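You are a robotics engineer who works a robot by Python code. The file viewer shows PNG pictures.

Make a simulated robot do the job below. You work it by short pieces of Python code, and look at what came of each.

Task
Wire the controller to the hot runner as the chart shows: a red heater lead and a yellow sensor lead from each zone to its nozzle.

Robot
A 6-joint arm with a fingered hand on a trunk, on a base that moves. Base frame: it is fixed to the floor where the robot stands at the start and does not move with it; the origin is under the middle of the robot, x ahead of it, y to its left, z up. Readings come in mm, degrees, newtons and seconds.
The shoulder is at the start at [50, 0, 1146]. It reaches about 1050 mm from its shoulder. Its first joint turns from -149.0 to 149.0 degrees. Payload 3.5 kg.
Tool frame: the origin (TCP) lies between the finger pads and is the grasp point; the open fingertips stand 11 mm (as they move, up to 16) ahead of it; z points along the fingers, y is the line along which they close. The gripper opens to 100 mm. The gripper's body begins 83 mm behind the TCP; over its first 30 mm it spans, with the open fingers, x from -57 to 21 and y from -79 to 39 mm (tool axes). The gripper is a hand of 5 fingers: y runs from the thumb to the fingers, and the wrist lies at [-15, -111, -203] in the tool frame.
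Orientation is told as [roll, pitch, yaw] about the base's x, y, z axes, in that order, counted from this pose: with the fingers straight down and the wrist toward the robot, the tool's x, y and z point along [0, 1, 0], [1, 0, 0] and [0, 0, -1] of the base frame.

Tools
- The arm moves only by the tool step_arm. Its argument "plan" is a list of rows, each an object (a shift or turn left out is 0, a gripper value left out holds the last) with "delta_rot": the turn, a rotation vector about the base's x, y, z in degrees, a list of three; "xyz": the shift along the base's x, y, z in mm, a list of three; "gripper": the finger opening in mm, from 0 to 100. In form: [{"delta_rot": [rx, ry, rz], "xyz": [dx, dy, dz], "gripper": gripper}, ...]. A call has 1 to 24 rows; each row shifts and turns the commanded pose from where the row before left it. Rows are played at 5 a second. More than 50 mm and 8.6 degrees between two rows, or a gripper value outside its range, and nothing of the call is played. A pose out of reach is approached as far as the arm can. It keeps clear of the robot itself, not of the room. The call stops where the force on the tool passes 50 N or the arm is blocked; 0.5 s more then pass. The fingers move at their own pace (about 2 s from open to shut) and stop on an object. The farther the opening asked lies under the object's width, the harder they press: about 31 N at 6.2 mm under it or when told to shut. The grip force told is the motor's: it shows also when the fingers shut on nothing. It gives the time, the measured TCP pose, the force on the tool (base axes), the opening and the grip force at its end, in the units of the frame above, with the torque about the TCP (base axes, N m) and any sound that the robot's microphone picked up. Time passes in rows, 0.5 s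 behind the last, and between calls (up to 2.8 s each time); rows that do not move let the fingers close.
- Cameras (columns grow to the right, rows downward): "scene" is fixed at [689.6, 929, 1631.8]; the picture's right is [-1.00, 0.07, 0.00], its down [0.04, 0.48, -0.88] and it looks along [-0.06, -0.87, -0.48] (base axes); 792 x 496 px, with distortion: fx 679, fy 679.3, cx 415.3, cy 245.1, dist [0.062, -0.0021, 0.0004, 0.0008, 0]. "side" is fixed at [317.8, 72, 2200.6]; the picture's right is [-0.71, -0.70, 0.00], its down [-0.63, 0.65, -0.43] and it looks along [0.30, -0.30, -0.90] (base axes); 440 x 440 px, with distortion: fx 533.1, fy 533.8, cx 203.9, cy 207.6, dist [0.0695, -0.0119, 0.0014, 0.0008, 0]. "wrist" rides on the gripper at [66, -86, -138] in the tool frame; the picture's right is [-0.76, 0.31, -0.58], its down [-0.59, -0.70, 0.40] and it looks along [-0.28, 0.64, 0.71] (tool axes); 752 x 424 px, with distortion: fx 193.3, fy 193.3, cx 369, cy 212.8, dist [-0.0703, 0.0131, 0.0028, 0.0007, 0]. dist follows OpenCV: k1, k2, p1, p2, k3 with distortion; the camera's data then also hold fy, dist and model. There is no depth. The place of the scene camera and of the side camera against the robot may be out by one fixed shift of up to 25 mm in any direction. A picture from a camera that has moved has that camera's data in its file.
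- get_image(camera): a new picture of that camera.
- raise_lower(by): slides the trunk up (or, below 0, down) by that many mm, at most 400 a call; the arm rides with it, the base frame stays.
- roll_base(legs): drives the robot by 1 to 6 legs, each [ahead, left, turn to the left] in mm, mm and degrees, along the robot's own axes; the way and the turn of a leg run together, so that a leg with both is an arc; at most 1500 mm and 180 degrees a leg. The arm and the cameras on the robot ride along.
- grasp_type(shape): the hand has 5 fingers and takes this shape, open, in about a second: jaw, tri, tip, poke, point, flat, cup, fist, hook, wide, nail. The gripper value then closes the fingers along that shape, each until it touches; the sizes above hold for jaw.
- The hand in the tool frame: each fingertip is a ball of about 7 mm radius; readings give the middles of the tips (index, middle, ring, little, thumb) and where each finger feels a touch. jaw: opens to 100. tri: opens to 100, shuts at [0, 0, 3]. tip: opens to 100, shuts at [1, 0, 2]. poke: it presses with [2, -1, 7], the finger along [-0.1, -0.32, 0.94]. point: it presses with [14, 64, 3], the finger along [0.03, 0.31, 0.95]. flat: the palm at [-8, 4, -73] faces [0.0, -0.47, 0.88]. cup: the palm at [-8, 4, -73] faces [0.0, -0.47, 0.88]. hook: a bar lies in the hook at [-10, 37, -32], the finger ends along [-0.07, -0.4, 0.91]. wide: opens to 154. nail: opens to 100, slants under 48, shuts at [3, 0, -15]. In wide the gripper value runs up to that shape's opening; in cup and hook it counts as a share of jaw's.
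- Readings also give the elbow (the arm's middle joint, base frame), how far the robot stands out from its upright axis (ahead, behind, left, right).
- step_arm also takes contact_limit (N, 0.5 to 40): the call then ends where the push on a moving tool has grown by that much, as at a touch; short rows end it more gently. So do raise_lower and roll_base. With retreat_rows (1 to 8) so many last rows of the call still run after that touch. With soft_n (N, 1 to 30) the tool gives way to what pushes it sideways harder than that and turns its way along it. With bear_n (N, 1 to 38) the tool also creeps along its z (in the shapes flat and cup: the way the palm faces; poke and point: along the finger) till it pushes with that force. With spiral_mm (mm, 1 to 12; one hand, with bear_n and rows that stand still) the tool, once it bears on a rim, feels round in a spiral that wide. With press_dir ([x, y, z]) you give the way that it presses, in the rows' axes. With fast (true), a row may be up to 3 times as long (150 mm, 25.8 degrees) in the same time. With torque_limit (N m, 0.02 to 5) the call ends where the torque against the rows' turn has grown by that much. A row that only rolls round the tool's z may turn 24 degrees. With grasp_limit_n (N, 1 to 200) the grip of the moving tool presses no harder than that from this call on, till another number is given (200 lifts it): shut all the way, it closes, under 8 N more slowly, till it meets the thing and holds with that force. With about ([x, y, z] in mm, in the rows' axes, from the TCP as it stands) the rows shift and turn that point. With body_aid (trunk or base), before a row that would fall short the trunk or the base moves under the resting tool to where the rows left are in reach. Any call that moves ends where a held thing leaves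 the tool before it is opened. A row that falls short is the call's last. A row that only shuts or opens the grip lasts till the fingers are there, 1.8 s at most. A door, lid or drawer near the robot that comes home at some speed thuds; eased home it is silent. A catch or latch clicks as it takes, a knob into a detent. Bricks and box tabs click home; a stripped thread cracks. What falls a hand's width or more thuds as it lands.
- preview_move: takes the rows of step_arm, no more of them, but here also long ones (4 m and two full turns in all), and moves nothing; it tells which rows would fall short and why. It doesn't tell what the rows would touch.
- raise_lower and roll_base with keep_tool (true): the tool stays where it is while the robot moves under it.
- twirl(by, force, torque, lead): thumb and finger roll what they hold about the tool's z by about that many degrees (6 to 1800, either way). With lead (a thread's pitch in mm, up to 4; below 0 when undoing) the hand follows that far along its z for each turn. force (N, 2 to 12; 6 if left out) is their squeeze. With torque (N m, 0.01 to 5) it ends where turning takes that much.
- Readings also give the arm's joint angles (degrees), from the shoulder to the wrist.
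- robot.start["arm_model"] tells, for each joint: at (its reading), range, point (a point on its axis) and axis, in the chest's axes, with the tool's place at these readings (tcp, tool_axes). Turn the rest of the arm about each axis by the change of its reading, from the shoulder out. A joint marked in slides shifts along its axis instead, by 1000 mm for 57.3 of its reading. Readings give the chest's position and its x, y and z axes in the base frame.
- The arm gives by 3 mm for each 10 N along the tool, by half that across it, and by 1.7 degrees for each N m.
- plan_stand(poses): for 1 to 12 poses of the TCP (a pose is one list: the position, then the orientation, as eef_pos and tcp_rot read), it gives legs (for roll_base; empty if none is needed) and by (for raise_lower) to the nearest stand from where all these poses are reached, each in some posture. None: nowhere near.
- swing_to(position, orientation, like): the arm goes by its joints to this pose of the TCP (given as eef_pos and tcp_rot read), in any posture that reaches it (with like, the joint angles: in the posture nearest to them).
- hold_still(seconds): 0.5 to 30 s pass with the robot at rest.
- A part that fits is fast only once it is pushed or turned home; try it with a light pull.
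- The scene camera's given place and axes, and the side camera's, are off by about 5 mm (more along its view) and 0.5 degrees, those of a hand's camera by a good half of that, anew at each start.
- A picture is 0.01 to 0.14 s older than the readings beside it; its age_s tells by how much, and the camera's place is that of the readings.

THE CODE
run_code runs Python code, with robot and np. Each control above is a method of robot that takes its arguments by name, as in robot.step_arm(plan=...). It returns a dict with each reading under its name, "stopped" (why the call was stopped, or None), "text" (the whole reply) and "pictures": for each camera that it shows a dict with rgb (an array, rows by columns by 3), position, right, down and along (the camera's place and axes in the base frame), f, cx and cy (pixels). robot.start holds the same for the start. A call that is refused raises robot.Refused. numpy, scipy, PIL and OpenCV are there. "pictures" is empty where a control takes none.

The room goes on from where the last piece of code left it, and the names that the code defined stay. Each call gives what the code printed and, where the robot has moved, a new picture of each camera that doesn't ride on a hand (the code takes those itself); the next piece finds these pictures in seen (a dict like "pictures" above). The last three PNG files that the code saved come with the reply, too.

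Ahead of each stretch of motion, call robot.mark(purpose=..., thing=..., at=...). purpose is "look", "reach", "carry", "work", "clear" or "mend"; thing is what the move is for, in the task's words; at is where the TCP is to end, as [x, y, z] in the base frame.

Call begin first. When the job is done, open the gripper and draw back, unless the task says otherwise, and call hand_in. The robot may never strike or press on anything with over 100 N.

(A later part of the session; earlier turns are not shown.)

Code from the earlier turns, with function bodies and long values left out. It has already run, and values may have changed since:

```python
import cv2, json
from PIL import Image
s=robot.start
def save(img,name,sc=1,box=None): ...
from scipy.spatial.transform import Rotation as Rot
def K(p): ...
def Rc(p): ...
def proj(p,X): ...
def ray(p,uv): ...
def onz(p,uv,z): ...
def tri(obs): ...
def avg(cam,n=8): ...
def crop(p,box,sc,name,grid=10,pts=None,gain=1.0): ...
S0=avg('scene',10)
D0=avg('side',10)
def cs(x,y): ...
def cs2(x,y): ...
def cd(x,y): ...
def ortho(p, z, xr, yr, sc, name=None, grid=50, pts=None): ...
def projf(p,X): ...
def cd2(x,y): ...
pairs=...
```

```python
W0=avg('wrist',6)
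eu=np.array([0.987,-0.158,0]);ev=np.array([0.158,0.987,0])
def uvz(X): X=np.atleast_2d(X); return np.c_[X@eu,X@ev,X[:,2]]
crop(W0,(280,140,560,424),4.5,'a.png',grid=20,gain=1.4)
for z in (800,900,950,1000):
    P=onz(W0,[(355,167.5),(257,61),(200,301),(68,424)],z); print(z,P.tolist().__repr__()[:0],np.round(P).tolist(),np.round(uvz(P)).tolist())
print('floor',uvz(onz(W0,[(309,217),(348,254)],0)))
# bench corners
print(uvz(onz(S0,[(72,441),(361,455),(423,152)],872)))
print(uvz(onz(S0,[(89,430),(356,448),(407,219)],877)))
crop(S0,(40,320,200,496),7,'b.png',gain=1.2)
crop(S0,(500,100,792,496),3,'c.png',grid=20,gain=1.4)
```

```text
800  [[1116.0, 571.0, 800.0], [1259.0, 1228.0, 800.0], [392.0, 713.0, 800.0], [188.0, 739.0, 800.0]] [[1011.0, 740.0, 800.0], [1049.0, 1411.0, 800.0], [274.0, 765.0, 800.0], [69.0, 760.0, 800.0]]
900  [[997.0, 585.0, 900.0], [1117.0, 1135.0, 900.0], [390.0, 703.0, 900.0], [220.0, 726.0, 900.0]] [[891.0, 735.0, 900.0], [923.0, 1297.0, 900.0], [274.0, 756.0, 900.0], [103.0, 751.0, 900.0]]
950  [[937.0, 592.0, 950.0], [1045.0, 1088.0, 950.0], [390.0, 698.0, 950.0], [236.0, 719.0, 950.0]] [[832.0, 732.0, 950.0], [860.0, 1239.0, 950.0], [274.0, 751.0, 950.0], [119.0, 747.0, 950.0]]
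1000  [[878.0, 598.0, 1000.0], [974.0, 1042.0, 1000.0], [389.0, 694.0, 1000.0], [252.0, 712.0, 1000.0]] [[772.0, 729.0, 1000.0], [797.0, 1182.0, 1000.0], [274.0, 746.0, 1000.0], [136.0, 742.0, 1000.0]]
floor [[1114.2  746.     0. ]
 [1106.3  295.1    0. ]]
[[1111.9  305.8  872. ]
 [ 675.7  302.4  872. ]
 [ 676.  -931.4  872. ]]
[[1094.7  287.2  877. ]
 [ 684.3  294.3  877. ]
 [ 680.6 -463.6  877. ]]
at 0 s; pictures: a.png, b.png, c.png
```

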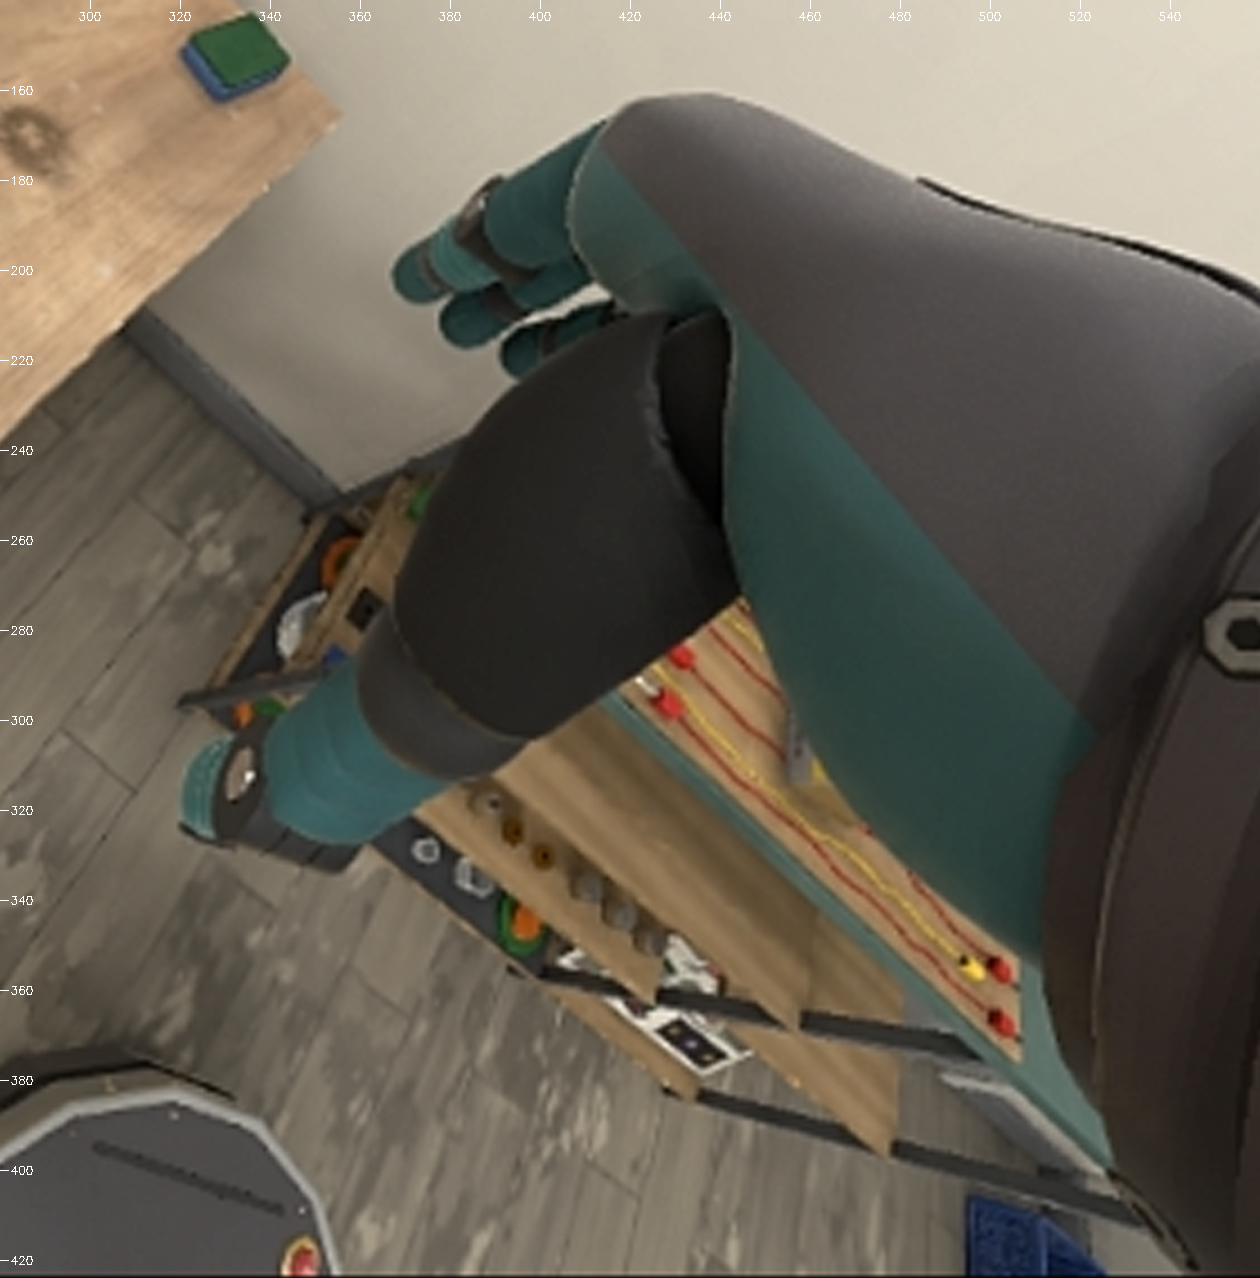

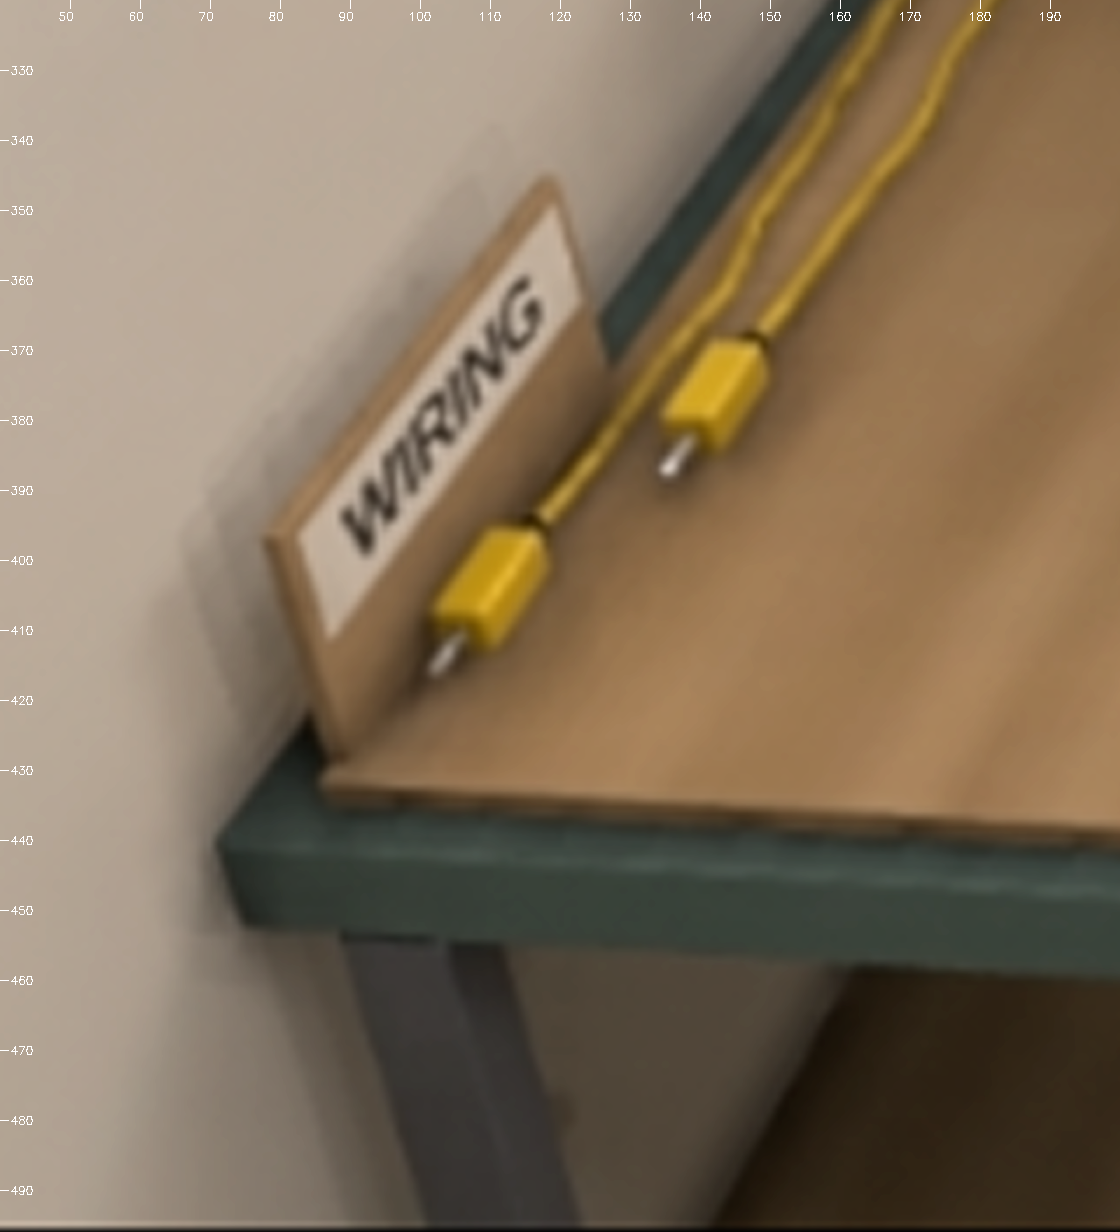

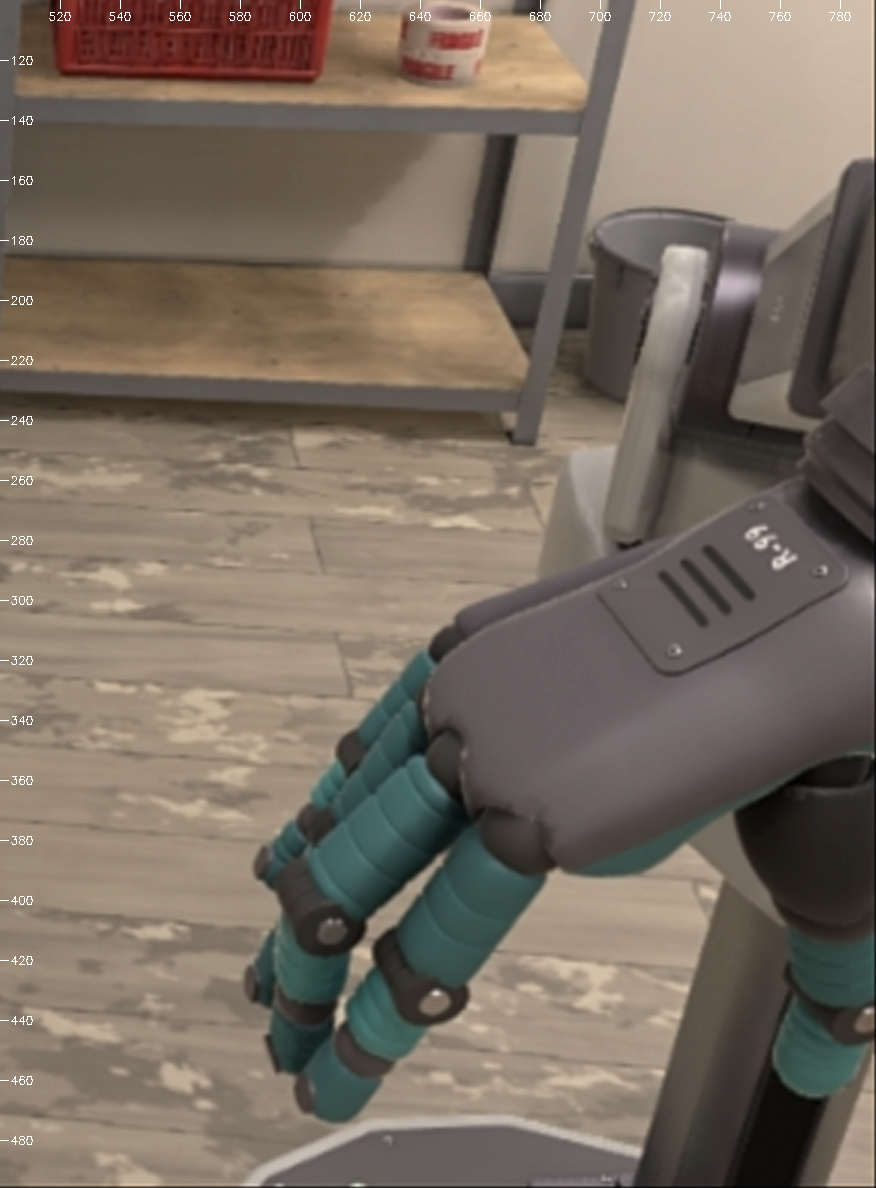

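```python
robot.mark(purpose='reach',thing='yellow sensor lead',at=[755,108,885])
r=robot.grasp_type(shape='tip'); print(r['text'])
AM=s['arm_model']
B0=np.array([[0,1,0],[1,0,0],[0,0,-1.]]).T  # columns = tool axes at zero rpy
def Rtool(rpy): return Rot.from_euler('xyz',rpy,degrees=True).as_matrix()@B0
def rpy_of(R): return Rot.from_matrix(R@B0.T).as_euler('xyz',degrees=True)
def fk(q):
    R=np.eye(3);t=np.zeros(3);pts=[]
    for i in range(7):
        ax=np.array(AM['axis'][i]);p=np.array(AM['point'][i]);dq=q[i]-AM['at'][i]
        pts.append(R@p+t)
        if np.linalg.norm(ax)<.5: continue
        ax=ax/np.linalg.norm(ax)
        if AM['slides'][i]:
            t=t+R@ax*dq*1000/57.3
        else:
            Ri=Rot.from_rotvec(ax*np.radians(dq)).as_matrix()
            t=t+R@(p-Ri@p);R=R@Ri
    return R@np.array(AM['tcp'])+t, R@np.array(AM['tool_axes']).T, pts
print(fk([0,90,0,0,0,0,0]))
# wrist-picture check of the fixed cameras' shift
for X,uv in (((719.2,60.2,884.2),(428.3,296.6)),((770.9,52.2,884.4),(431.5,286)),((625.4,-507.2,892.6),(502.6,367)),((677.2,-513.4,891.7),(502,355.5)),((661,-454.9,889.8),(496,355))):
    d=ray(W0,uv)[0];v=np.array(X)-W0['position'];print(proj(W0,X),uv,d*(v@d)-v)
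S1=avg('scene',4);W1=avg('wrist',4)
R=Rtool(r['tcp_rot']);tips=np.array(r['fingertips'])@R.T+r['eef_pos']
crop(S1,(540,150,792,496),3.5,'a.png',grid=20,gain=1.4,pts=proj(S1,tips))
crop(W1,(260,100,600,400),3.5,'b.png',grid=20,gain=1.4,pts=proj(W1,tips))
```

```text
t: 0.9
eef_pos: [468.4, 589.1, 1276.3]
tcp_rot: [-0.1, -0.1, 0.0]
force: [0.3, 0.1, -0.4]
moment: [-0.01, 0.01, 0.02]
grip_width: 100.1
grasp_force: 0.1
shape: tip
fingertips: [[1.1, 54.6, 0.0], [-8.6, -9.5, -30.1], [-24.7, -15.5, -35.4], [-35.0, -13.9, -42.0], [-0.2, -58.0, 3.3]]
joint angles: [-61.6, 117.2, 0.0, 14.3, -32.2, -96.3, 52.0]
elbow: [314.7, 491.7, 1435.3]
trunk travel left (down, up): [-641.0, 69.0]
robot x, y, heading: [0.2, -1.9, 0.0]
stands out: [533.0, 310.0, 674.0, 310.0]
chest position: [-2.6, 2.7, 1145.7]
chest axes: [[1.0, 0.0, 0.0012], [0.0, 1.0, -0.0019], [-0.0012, 0.0019, 1.0]]
(array([760.2,  12.8, -33.9]), array([[-0. ,  0.6,  0.8],
       [ 1. , -0. ,  0. ],
       [ 0. ,  0.8, -0.6]]), [array([  51.1,   -2. , -129.8]), array([51.3, -2.3,  0.2]), array([411.3,  -2.3,  -0.2]), array([681.6,  -2.2,  -0.4]), array([431.3,  -2.2,  -0.1]), array([531.3,  -2.3,  -0.3]), array([596.2,  -2.2,  -0.4])])
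[[430.4 294.5]] (428.3, 296.6) [-8.8  2.  -7.5]
[[433.  283.5]] (431.5, 286) [-10.2  -0.3  -6.9]
[[506.8 366.6]] (502.6, 367) [ -5.4   6.6 -16.5]
[[506.  354.5]] (502, 355.5) [ -7.6   5.9 -16.7]
[[499.8 354.3]] (496, 355) [ -6.1   5.9 -15.2]
at 1 s; pictures: scene, side, a.png, b.png
```

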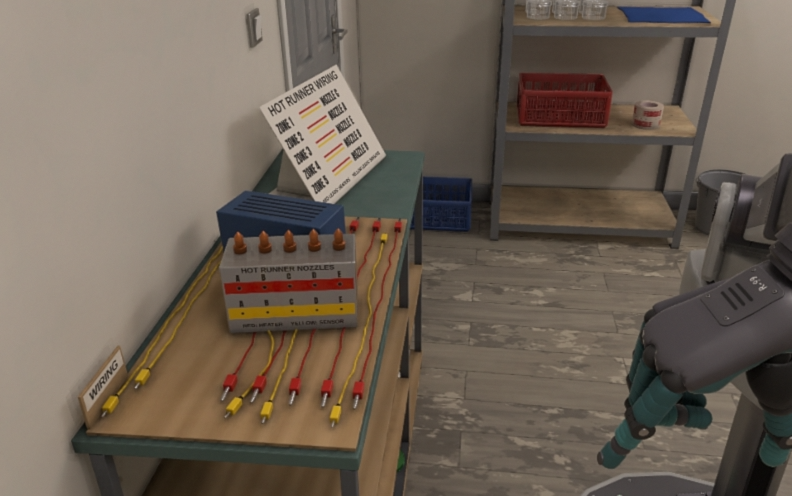

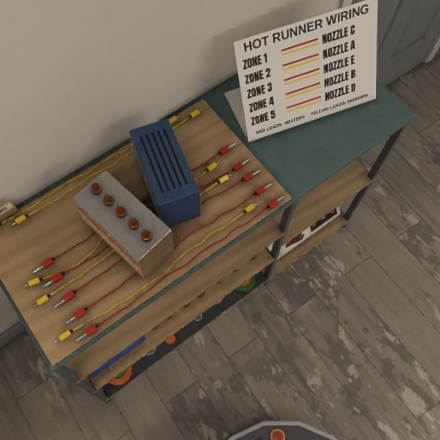

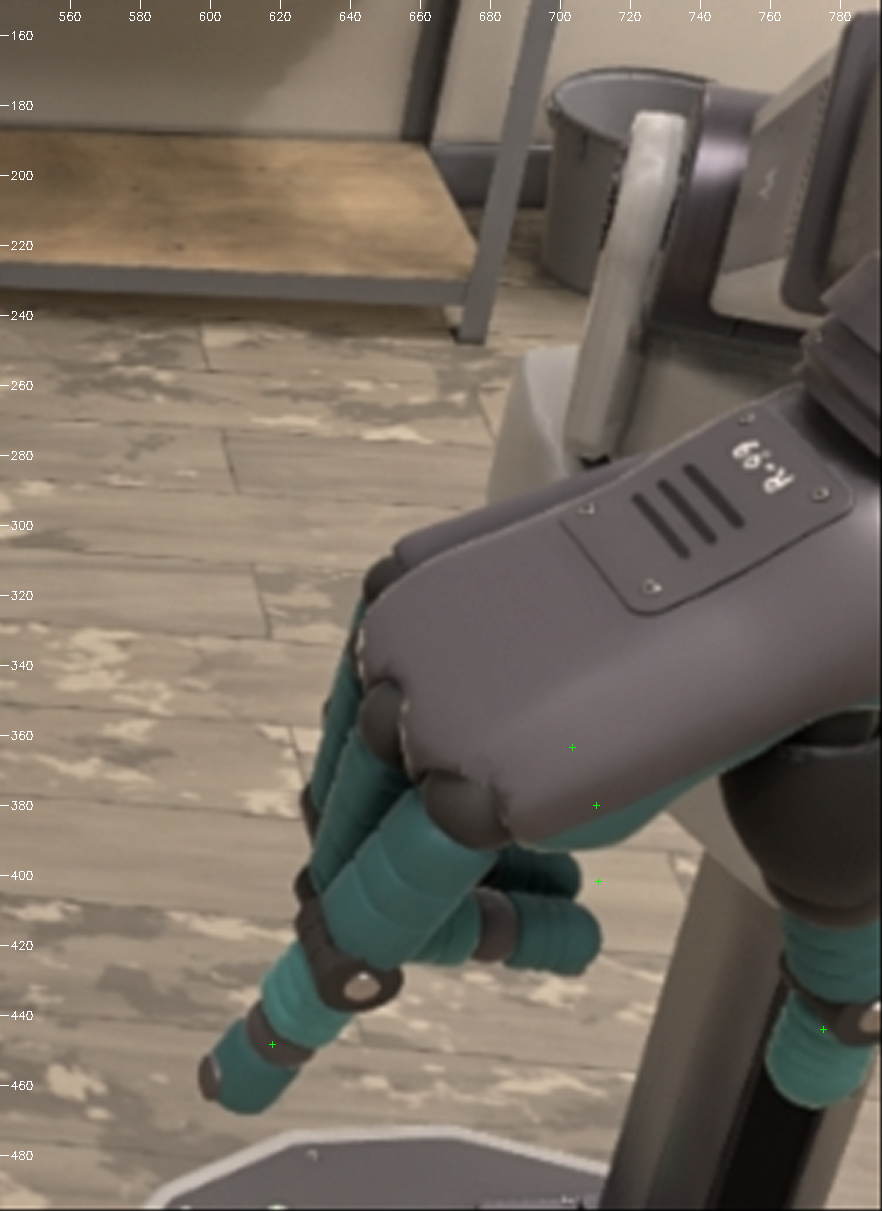

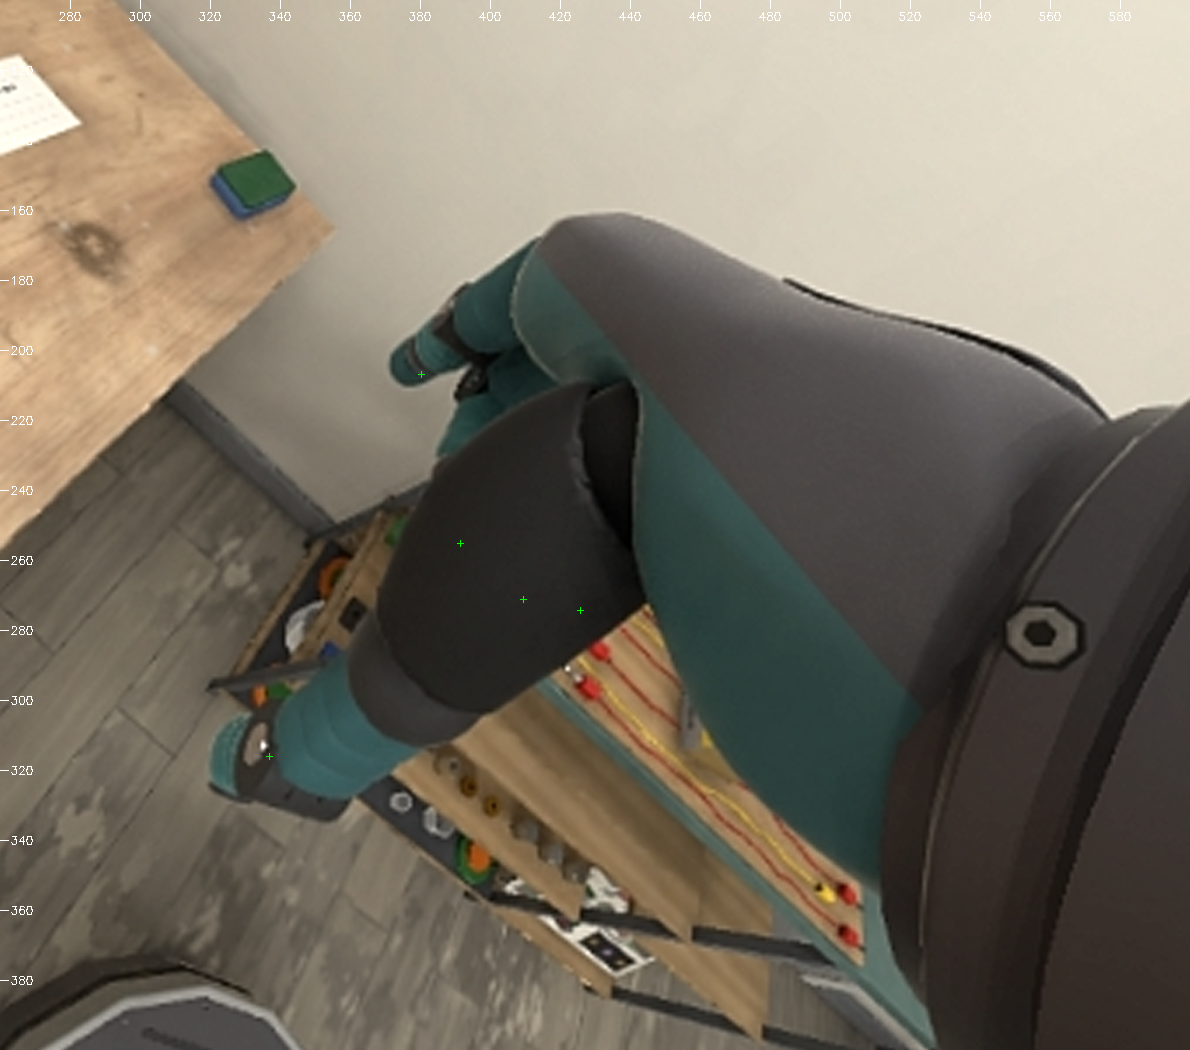

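```python
Z=np.array([0,0,1.])
def unit(v): v=np.array(v,float); return v/np.linalg.norm(v)
def dirv(deg): return np.array([np.cos(np.radians(deg)),np.sin(np.radians(deg)),0])
def rot(ax,deg): return Rot.from_rotvec(unit(ax)*np.radians(deg)).as_matrix()
def G(az,a=70,roll=0):
    d=dirv(az);ar=np.radians(a)
    z=d*np.cos(ar)-Z*np.sin(ar);x=d*np.sin(ar)+Z*np.cos(ar);y=np.cross(z,x)
    return rot(d,roll)@np.c_[x,y,z]
p0,R00,pts0=fk([0,90,0,0,0,0,0])
WR=R00.T@(pts0[5]-p0); print(WR)
def ik(P,R,st,flip=False):
    # st=(x,y,heading,chest z)
    Rz=rot(Z,st[2]); w=Rz.T@(P+R@WR-np.array([st[0],st[1],st[3]]))-np.array([48.6,0,0])
    L=np.linalg.norm(w);az=np.degrees(np.arctan2(w[1],w[0]));el=np.degrees(np.arcsin(w[2]/L))
    Rb=rot(Z,az)@rot([0,-1,0],el)
    M=Rb.T@Rz.T@R@R00.T
    a,b,c=Rot.from_matrix(M).as_euler('XYX',degrees=True)
    if flip: a,b,c=(a+360)%360-180,-b,(c+360)%360-180
    return np.array([-az,90+el,L,a,-b,c])
print(ik(np.array(s['eef_pos']),Rtool(s['tcp_rot']),(0,0,0,1145.7)))
HRp={'Y1':(1108,62),'Y2':(1079,-1),'Y3':(917,82),'Y4':(863,96),'Y5':(755,112),'R1':(931,26),'R2':(883,34),'R3':(824,43),'R4':(771,52),'R5':(719,60)}
CTp={'Y1':(1018,-508),'Y2':(990,-570),'Y3':(827,-478),'Y4':(777,-470),'Y5':(661,-455),'R1':(840,-540),'R2':(774,-528),'R3':(733,-522),'R4':(677,-513),'R5':(625,-507)}
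def onplane(p,uv,P0,n):
    d=ray(p,uv);t=((P0-p['position'])@n)/(d@n);return p['position']+d*t[:,None]
print(onplane(S0,[cs(232,647),cs(385,640),cs(536,634),cs(686,628),cs(836,622),cs(254,798),cs(404,791),cs(552,784),cs(699,778),cs(846,772)],np.array([838,-117.8,950]),unit([-.02,1,0])))
def report(st,poses):
    for n,P,R in poses: print(n,ik(np.array(P,float),R,st))
poses=[(k,(v[0],v[1],882),G(81)) for k,v in HRp.items()]
poses+=[('ins%d'%x,(x,-100,920),G(-89)) for x in (928,838,748)]+[('pre%d'%x,(x,-60,975),G(-89)) for x in (928,748)]
for st in [(300,300,-35,1200),(250,330,-30,1200)]:
    print(st);report(st,poses)
```

```text
[ -15.  -111.2 -202.9]
[-61.7 117.1 732.4 -32.4 -96.3  51.9]
[[ 927.1 -116.   978.1]
 [ 882.7 -116.9  977.8]
 [ 838.4 -117.8  977.2]
 [ 794.1 -118.7  976.6]
 [ 749.4 -119.6  976.1]
 [ 927.2 -116.   924. ]
 [ 882.6 -116.9  923.6]
 [ 838.3 -117.8  923.1]
 [ 793.9 -118.7  922.4]
 [ 749.2 -119.6  921.7]]
(300, 300, -35, 1200)
Y1 [-11.9  79.3 713.9  32.7 -49.6 -22.4]
Y2 [ -6.2  79.3 715.4  35.4 -52.7 -28.3]
Y3 [ -5.7  75.7 537.7  37.3 -50.2 -31.6]
Y4 [ -3.9  74.2 485.8  38.8 -50.  -34.5]
Y5 [  2.6  70.3 392.1  42.8 -51.1 -44. ]
R1 [ -1.4  76.7 577.7  38.4 -53.5 -34.9]
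R2 [  0.8  75.7 534.9  39.6 -54.  -37.8]
R3 [  4.2  74.1 484.4  41.2 -54.9 -42.1]
R4 [  7.8  72.5 440.4  42.6 -56.  -46.5]
R5 [ 12.2  70.7 400.1  44.1 -57.6 -51.7]
ins928 [ -12.7   82.9  760.4  -31.5 -110.4  159.5]
ins838 [  -9.7   82.   678.7  -32.5 -108.1  157.4]
ins748 [  -6.    80.9  599.5  -33.8 -105.2  154.8]
pre928 [ -15.5   86.9  741.3  -31.1 -115.4  159.8]
pre748 [  -9.5   86.1  575.   -33.4 -111.4  154.8]
(250, 330, -30, 1200)
Y1 [ -6.   80.1 770.2  32.8 -50.7 -22.8]
Y2 [ -0.8  80.1 772.5  35.2 -53.7 -28.2]
Y3 [ -0.1  77.1 594.1  36.8 -51.6 -31.1]
Y4 [  1.5  75.9 542.   38.1 -51.6 -33.6]
Y5 [  7.3  72.8 447.4  41.4 -52.7 -41.5]
R1 [  3.7  78.  634.6  37.9 -54.5 -34.2]
R2 [  5.7  77.1 591.6  38.9 -55.  -36.7]
R3 [  8.7  75.8 540.6  40.3 -55.9 -40.4]
R4 [ 11.8  74.5 495.9  41.6 -56.9 -44.1]
R5 [ 15.6  73.1 454.5  42.8 -58.3 -48.5]
ins928 [  -6.8   83.4  817.   -32.  -110.4  158.4]
ins838 [  -4.    82.6  735.8  -33.  -108.2  156.3]
ins748 [  -0.5   81.7  656.8  -34.2 -105.6  153.8]
pre928 [  -9.4   87.2  797.5  -31.6 -115.   158.6]
pre748 [  -3.6   86.4  632.5  -33.9 -111.2  153.8]
at 1 s; pictures: none, as the robot has not moved
```

```python
from scipy.spatial.transform import Slerp
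from scipy.interpolate import PchipInterpolator
ST={'r':r}
def upd(r,show=True):
    ST['r']=r
    if show:
        print('t',r['t'],'pos',r['eef_pos'],'rpy',r['tcp_rot'],'F',r['force'],'w',r['grip_width'],r['grasp_force'],'q',r['joint angles'],'STOP:' if r['stopped'] else '',r['stopped'] or '')
        extra=[l for l in r['text'].split('\n') if l.split(':')[0] not in ('t','eef_pos','tcp_rot','force','moment','grip_width','grasp_force','shape','fingertips','joint angles','elbow','trunk travel left (down, up)','robot x, y, heading','stands out','chest position','chest axes')]
        if extra: print('   ',' | '.join(extra))
    return r
def cur(): r=ST['r']; return np.array(r['eef_pos'],float),Rtool(r['tcp_rot'])
def stand(): r=ST['r']; b=r['robot x, y, heading']; return (b[0],b[1],b[2],r['chest position'][2])
def path(wps,start=None,v=42,w=8.0,ease=True):
    P0,R0=start if start is not None else cur()
    Ps=[P0]+[np.array(p,float) for p,_ in wps];Rs=[R0]
    for _,R in wps: Rs.append(Rs[-1] if R is None else R)
    c=[0]
    for i in range(len(wps)):
        c.append(c[-1]+max(np.linalg.norm(Ps[i+1]-Ps[i])/v,np.degrees(Rot.from_matrix(Rs[i+1]@Rs[i].T).magnitude())/w,1e-3))
    c=np.array(c);f=PchipInterpolator(c,np.array(Ps)) if len(c)>2 else (lambda t:P0+np.outer(t/c[-1],Ps[1]-P0))
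    sl=Slerp(c,Rot.from_matrix(np.array(Rs)))
    n=int(np.ceil(c[-1]))+(1 if ease and c[-1]>2 else 0)
    while True:
        wt=np.ones(n)
        if ease and n>3: wt[0]=.55;wt[-1]=.45
        t=np.r_[0,np.cumsum(wt)/wt.sum()*c[-1]];t[-1]=c[-1]
        P=f(t);R=sl(t)
        dP=np.diff(P,axis=0);dR=np.degrees((R[1:]*R[:-1].inv()).as_rotvec())
        if np.linalg.norm(dP,axis=1).max()<49.5 and np.linalg.norm(dR,axis=1).max()<8.5: break
        n+=1
    return [{'xyz':a.tolist(),'delta_rot':b.tolist()} for a,b in zip(dP,dR)],P,R.as_matrix()
def go(wps,grip=None,v=42,w=8.0,ease=True,show=True,start=None,**kw):
    rows,P,R=path(wps,start,v,w,ease)
    if grip is not None: rows[0]['gripper']=grip
    k=int(np.ceil(len(rows)/24));m=int(np.ceil(len(rows)/k))
    for i in range(k):
        r=upd(robot.step_arm(plan=rows[i*m:(i+1)*m],**kw),show)
        if r['stopped']: break
    return r
def drive(x,y,h,**kw):
    b=stand();th=np.radians(h-b[2]);d=(rot(Z,-b[2])@np.array([x-b[0],y-b[1],0]))[:2]
    if abs(th)>1e-3:
        V=np.array([[np.sin(th),-(1-np.cos(th))],[1-np.cos(th),np.sin(th)]])/th;d=np.linalg.solve(V,d)
    r=upd(robot.roll_base(legs=[[float(d[0]),float(d[1]),float(np.degrees(th))]],**kw));print('base',stand());return r
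report((195,355,-30,1205),[p for p in poses if p[0] in('Y3','Y5','R5','ins838','ins748','pre748')]+[('hi',(755,108,1000),G(81))])
robot.mark(purpose='reach',thing='yellow sensor lead',at=[755,108,885])
drive(190,355,-30)
upd(robot.raise_lower(by=58));print(stand())
```

```text
Y3 [ -0.6  77.9 653.9  36.3 -51.9 -30. ]
Y5 [  5.7  74.2 505.4  40.2 -52.8 -38.9]
R5 [ 13.1  74.4 510.4  41.9 -57.6 -45.3]
ins838 [  -4.1   82.8  796.3  -33.  -108.5  156.3]
ins748 [  -0.9   82.   717.1  -34.1 -106.1  154. ]
pre748 [  -3.8   86.3  693.1  -33.8 -111.2  154. ]
hi [  6.1  87.7 489.1  35.2 -63.8 -29.6]
t 3.5 pos [889.2, 629.1, 1276.9] rpy [0.0, -0.1, -30.1] F [-0.3, -1.4, 0.2] w 100.1 0.0 q [-61.5, 117.3, 0.0, 14.3, -32.2, -96.4, 51.8]  
base (187.7, 355.6, -29.9, 1146.2)
t 4.8 pos [889.1, 629.5, 1334.7] rpy [-0.1, -0.1, -30.1] F [0.3, 0.0, -1.2] w 100.1 0.1 q [-61.6, 117.3, 0.0, 14.3, -32.2, -96.4, 51.8]  
(187.4, 355.2, -29.9, 1203.9)
at 5 s; pictures: scene, side
```

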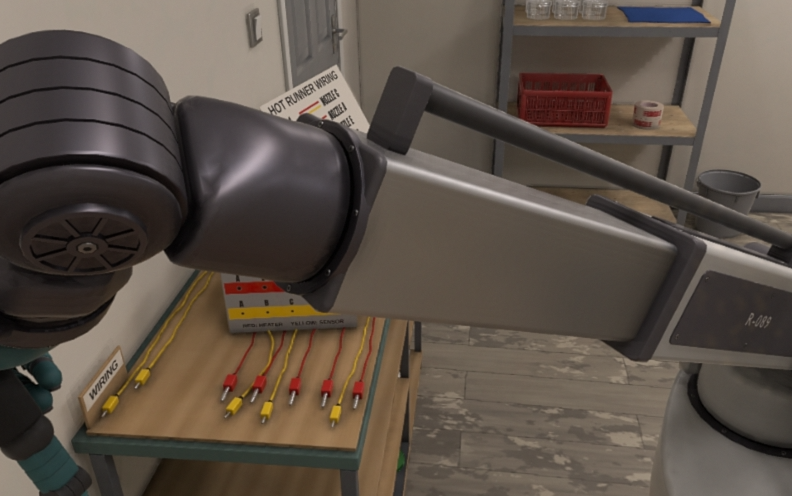

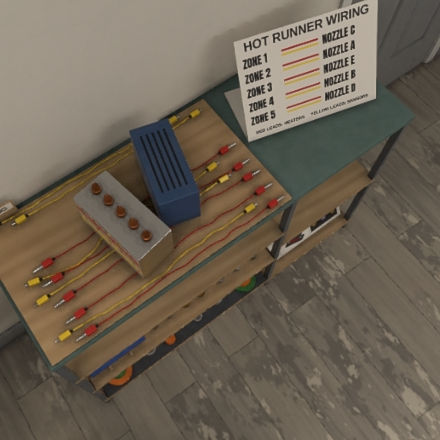

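```python
print(ik(np.array([755,112,990.]),G(81),stand()))
go([((755,112,990),G(81))],grip=36)
print(ST['r']['fingertips'])
def wpic(n=4):
    p=avg('wrist',n);p['P'],p['R']=cur();PICS.append(p);return p
PICS=[]
W=wpic()
crop(W,(0,0,752,424),2,'a.png',grid=40,gain=1.2,pts=proj(W,[(x,y,884) for x,y in HRp.values()]))
```

```text
[  5.3  86.7 493.5  35.2 -62.4 -29.4]
t 7.8 pos [817.3, 335.6, 1141.0] rpy [11.1, 1.0, -18.3] F [-0.1, 0.0, 0.1] w 33.5 0.1 q [-28.3, 106.2, 0.0, 0.3, -1.0, -68.9, 20.3]  
    out of reach, approached as far as the arm can: row 10 (row 10: joint 3 at its end (1 is at the shoulder); short by 21.0 mm and 1.0 degrees) | joints allow a turn about the tool's z of: [90.0, -70.0]
[[0.2, 25.1, 4.1], [-8.3, -11.6, -32.0], [-24.0, -16.5, -40.7], [-34.7, -15.0, -48.8], [-0.6, -25.7, 3.0]]
at 8 s; pictures: scene, side, a.png
```

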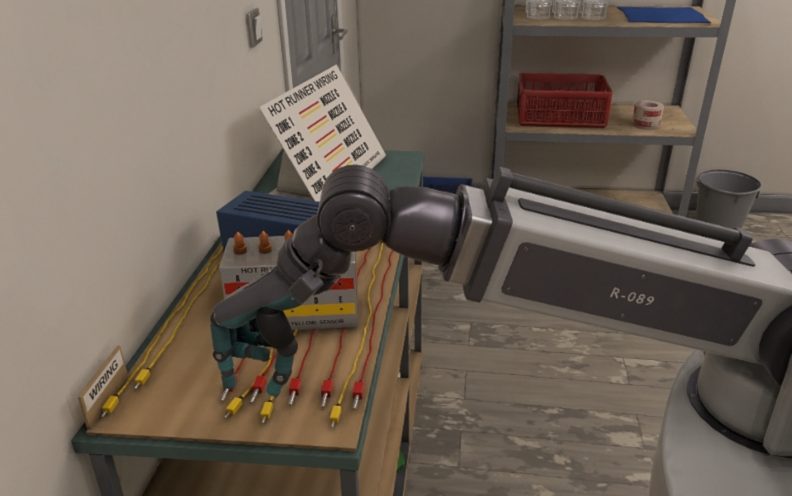

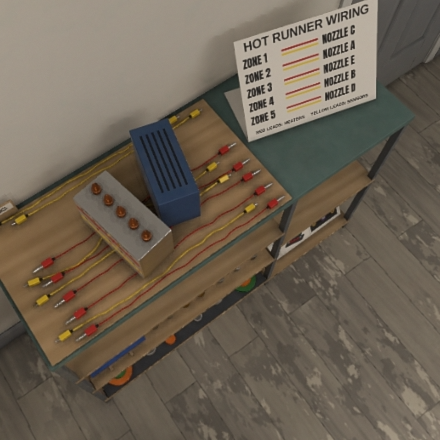

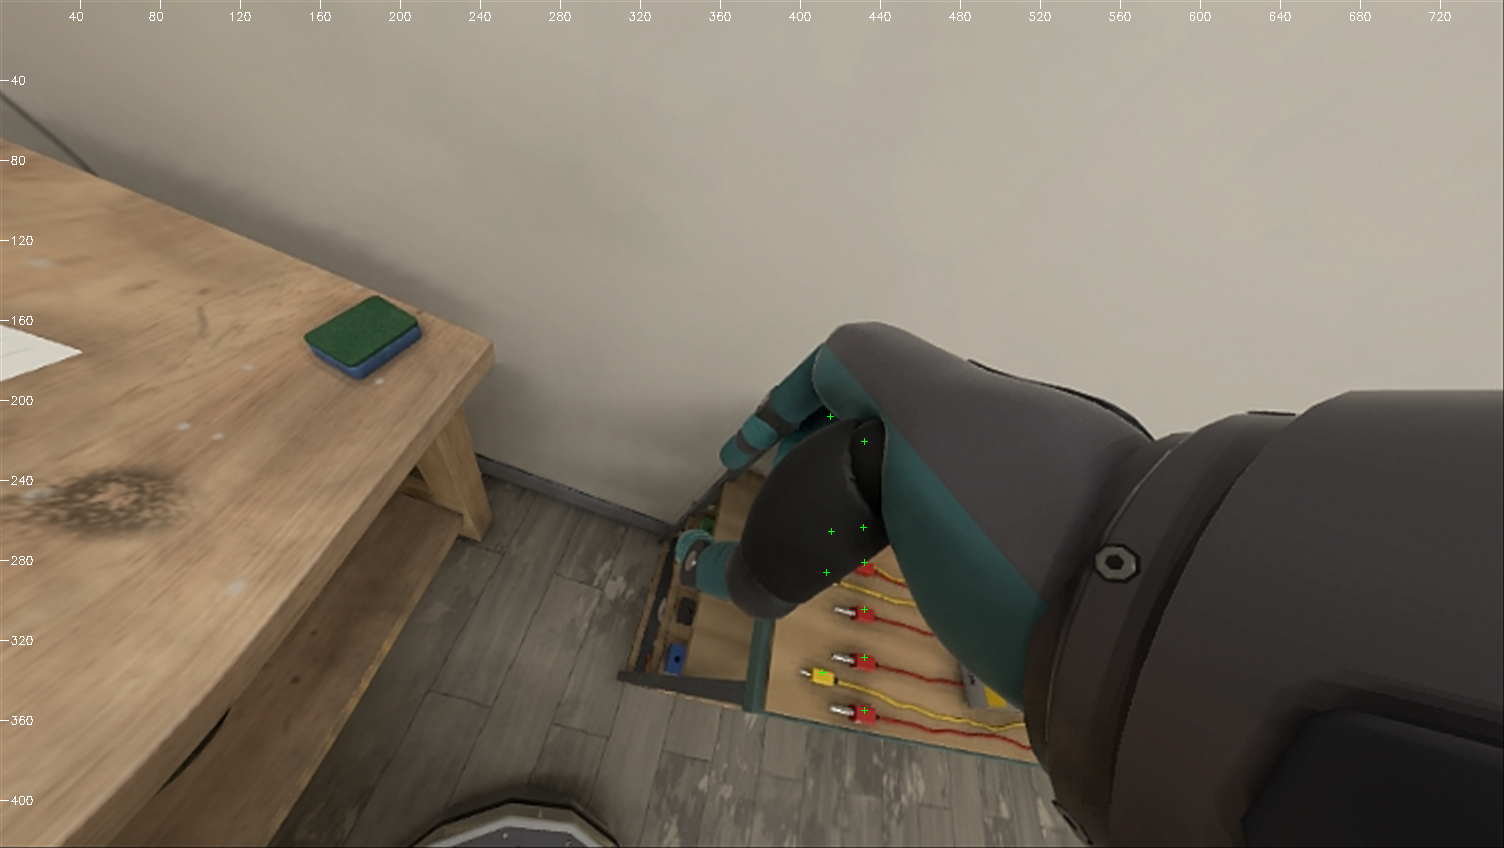

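```python
def chk(wps,st=None,start=None,show=True):
    rows,P,R=path(wps,start);st=st or stand()
    Q=np.array([ik(p,r_,st) for p,r_ in zip(P,R)])
    ok=Q[1:,2].min()>485 and Q[:,2].max()<808 and np.abs(Q[:,4]).max()<114 and np.abs(Q[:,5]).max()<170 and np.abs(Q[:,3]).max()<160 and np.abs(np.diff(Q[:,[3,5]],axis=0)).max()<25
    if show or not ok: print('rows',len(rows),'ok' if ok else 'BAD','min',Q.min(0),'max',Q.max(0))
    return ok
wps=[((803,215,1055),G(77,74)),((760,112,985),G(81))]
if chk(wps):
    go(wps,grip=32)
    W=wpic()
    crop(W,(200,100,600,424),3.5,'a.png',grid=20,gain=1.2,pts=proj(W,[(x,y,884) for x,y in HRp.values()]))
print(ST['r']['fingertips'])
```

```text
rows 8 BAD min [-28.3  86.2 476.6  -1.4 -68.7 -29.4] max [  5.  106.2 497.9  35.2 -59.5  20.5]
[[0.2, 25.1, 4.1], [-8.3, -11.6, -32.0], [-24.0, -16.5, -40.7], [-34.7, -15.0, -48.8], [-0.6, -25.7, 3.0]]
at 8 s; pictures: none, as the robot has not moved
```

```python
wps=[((815,225,1065),G(77,74)),((760,112,985),G(81))]
if chk(wps):
    go(wps,grip=32)
    W=wpic()
    crop(W,(200,100,600,424),3.5,'a.png',grid=20,gain=1.2,pts=proj(W,[(x,y,884) for x,y in HRp.values()]))
else:
    rows,P,R=path(wps)
    for p,r_ in zip(P,R): print(p,ik(p,r_,stand()))
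print(ST['r']['fingertips'])
```

```text
rows 8 BAD min [-28.3  86.2 481.7  -1.4 -68.7 -29.4] max [  5.  106.2 497.9  35.2 -59.7  20.5]
[ 817.3  335.6 1141. ] [-28.3 106.2 488.   -1.4 -68.7  20.5]
[ 817.2  316.7 1128.1] [-25.5 104.6 484.5   1.7 -66.8  16.9]
[ 816.8  282.8 1105. ] [-20.4 101.6 481.7   7.6 -63.8   9.8]
[ 815.9  249.8 1082.2] [-15.5  98.5 483.5  13.6 -61.5   2.3]
[ 814.4  217.6 1059.8] [-10.9  95.5 489.5  19.3 -60.1  -5.2]
[ 806.1  186.1 1037.7] [ -6.5  92.8 493.7  24.3 -59.7 -12.1]
[ 790.4  155.3 1016. ] [ -1.9  90.1 495.2  29.  -60.1 -19.2]
[770.  125.3 994.5] [  2.8  87.4 496.6  33.4 -61.2 -26.3]
[760. 112. 985.] [  5.   86.2 497.9  35.2 -61.9 -29.4]
[[0.2, 25.1, 4.1], [-8.3, -11.6, -32.0], [-24.0, -16.5, -40.7], [-34.7, -15.0, -48.8], [-0.6, -25.7, 3.0]]
at 8 s; pictures: none, as the robot has not moved
```

```python
def stand():
    r=ST['r'];c=r['chest position'];ax=r['chest axes'][0];return (c[0],c[1],float(np.degrees(np.arctan2(ax[1],ax[0]))),c[2])
def ik(P,R,st,flip=False):
    Rz=rot(Z,st[2]); w=Rz.T@(P+R@WR-np.array([st[0],st[1],st[3]]))-np.array([51.3,-2.2,0])
    L=np.linalg.norm(w);az=np.degrees(np.arctan2(w[1],w[0]));el=np.degrees(np.arcsin(w[2]/L))
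    Rb=rot(Z,az)@rot([0,-1,0],el)
    M=Rb.T@Rz.T@R@R00.T
    a,b,c=Rot.from_matrix(M).as_euler('XYX',degrees=True)
    if flip: a,b,c=(a+360)%360-180,-b,(c+360)%360-180
    return np.array([-az,90+el,L,a,-b,c])
print(stand(),ST['r']['robot x, y, heading'],ik(*cur(),stand()))
wps=[((828,240,1075),G(77,74)),((760,112,985),G(81))]
if chk(wps):
    go(wps,grip=32)
    W=wpic()
    crop(W,(200,100,600,424),3.5,'a.png',grid=20,gain=1.2,pts=proj(W,[(x,y,884) for x,y in HRp.values()]))
print(ST['r']['fingertips'])
```

```text
(190.2, 357.7, -30.085284847756192, 1203.3) [187.4, 355.3, -29.9] [-28.6 106.3 484.2  -1.5 -68.8  20.6]
rows 8 ok min [-28.6  86.2 484.2  -1.5 -68.8 -29.6] max [  5.  106.3 498.4  35.3 -59.7  20.6]
t 10.7 pos [760.6, 111.7, 986.0] rpy [20.1, -0.1, -8.5] F [-0.2, 0.3, -0.3] w 29.2 0.1 q [5.3, 86.2, 0.0, 0.9, 35.7, -62.4, -30.1]  
    joints allow a turn about the tool's z of: [20.0, -40.0]
[[0.6, 23.5, 4.3], [-8.3, -11.6, -32.0], [-24.0, -16.5, -40.7], [-34.7, -15.0, -48.8], [0.2, -23.8, 2.8]]
at 11 s; pictures: scene, side, a.png
```

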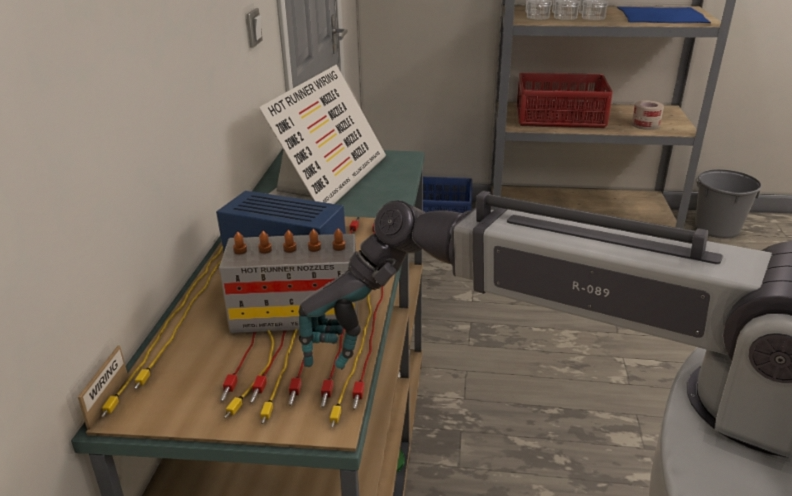

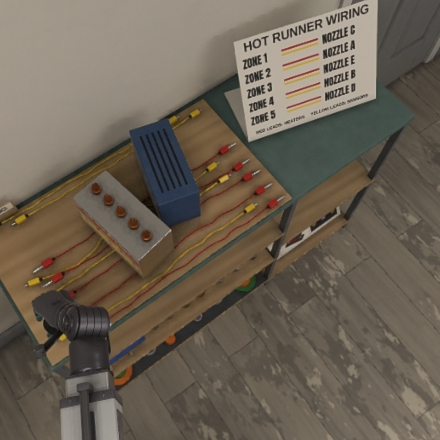

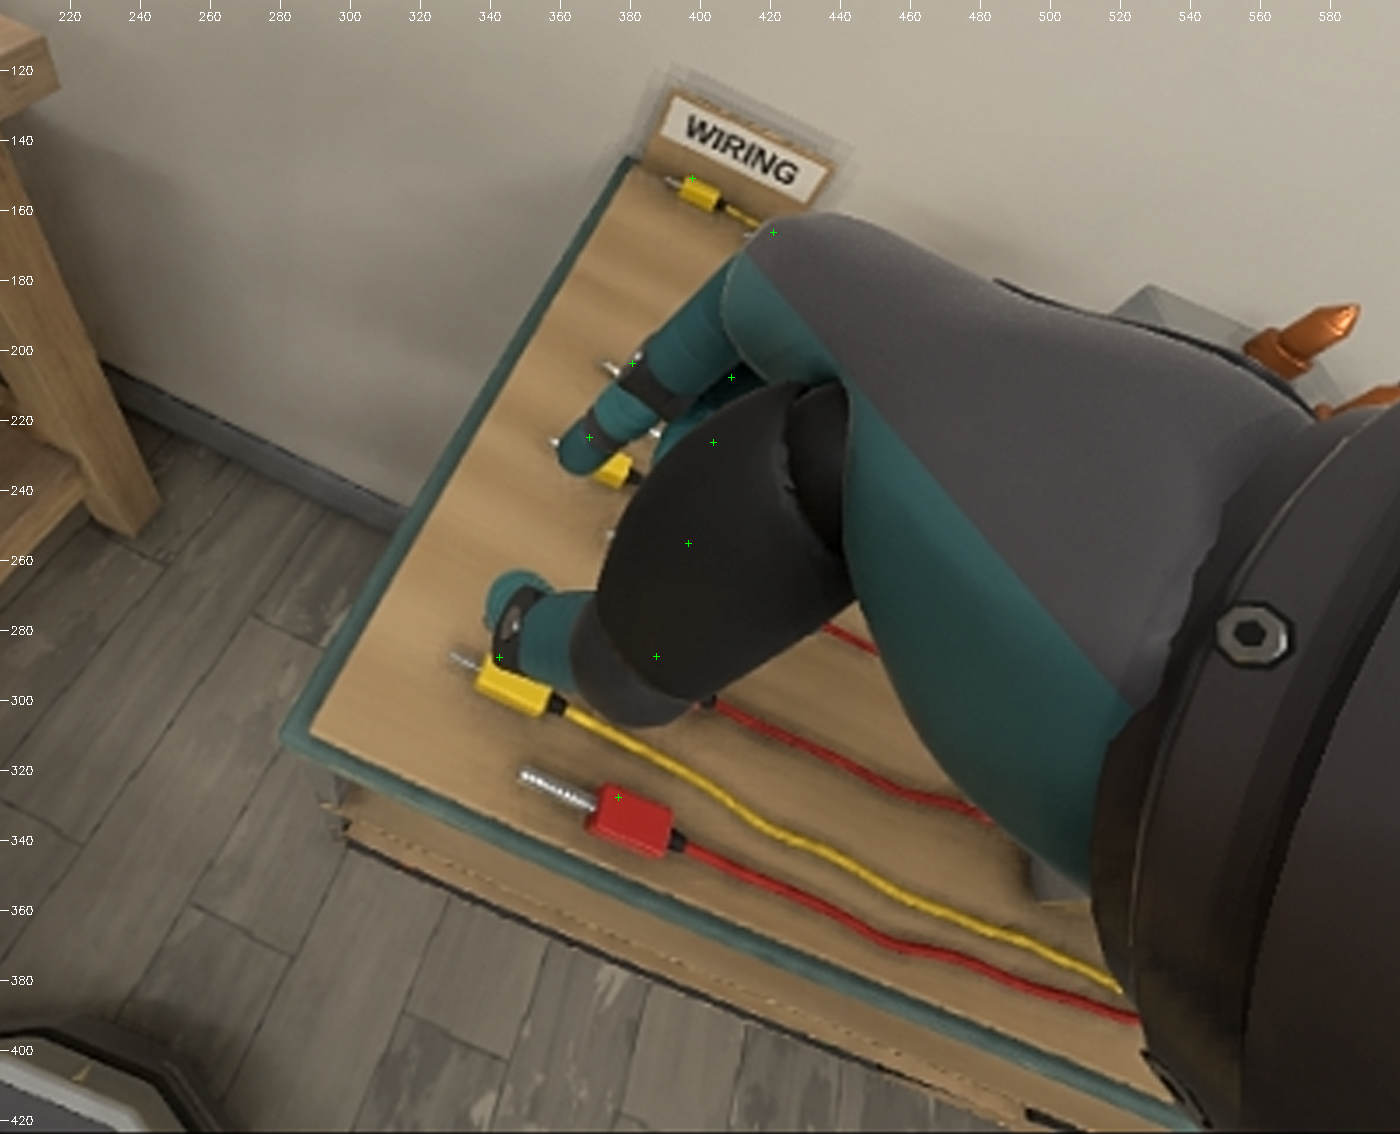

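```python
W=wpic(10);PICS.pop(1)
crop(PICS[1],(275,260,425,360),10,'a.png',gain=1.2)
crop(PICS[0],(360,270,520,390),9,'b.png',gain=1.2)
o1=crop(PICS[1],(360,115,450,185),8,None,gain=1.2);o2=crop(PICS[1],(510,175,600,245),8,None,gain=1.2);o3=crop(PICS[1],(450,315,540,385),8,None,gain=1.5);o4=crop(PICS[1],(335,195,425,265),8,None,gain=1.2)
Image.fromarray(np.vstack([np.hstack([o1,o2]),np.hstack([o3,o4])])).save('c.png')
```

```text
at 11 s; pictures: a.png, b.png, c.png
```

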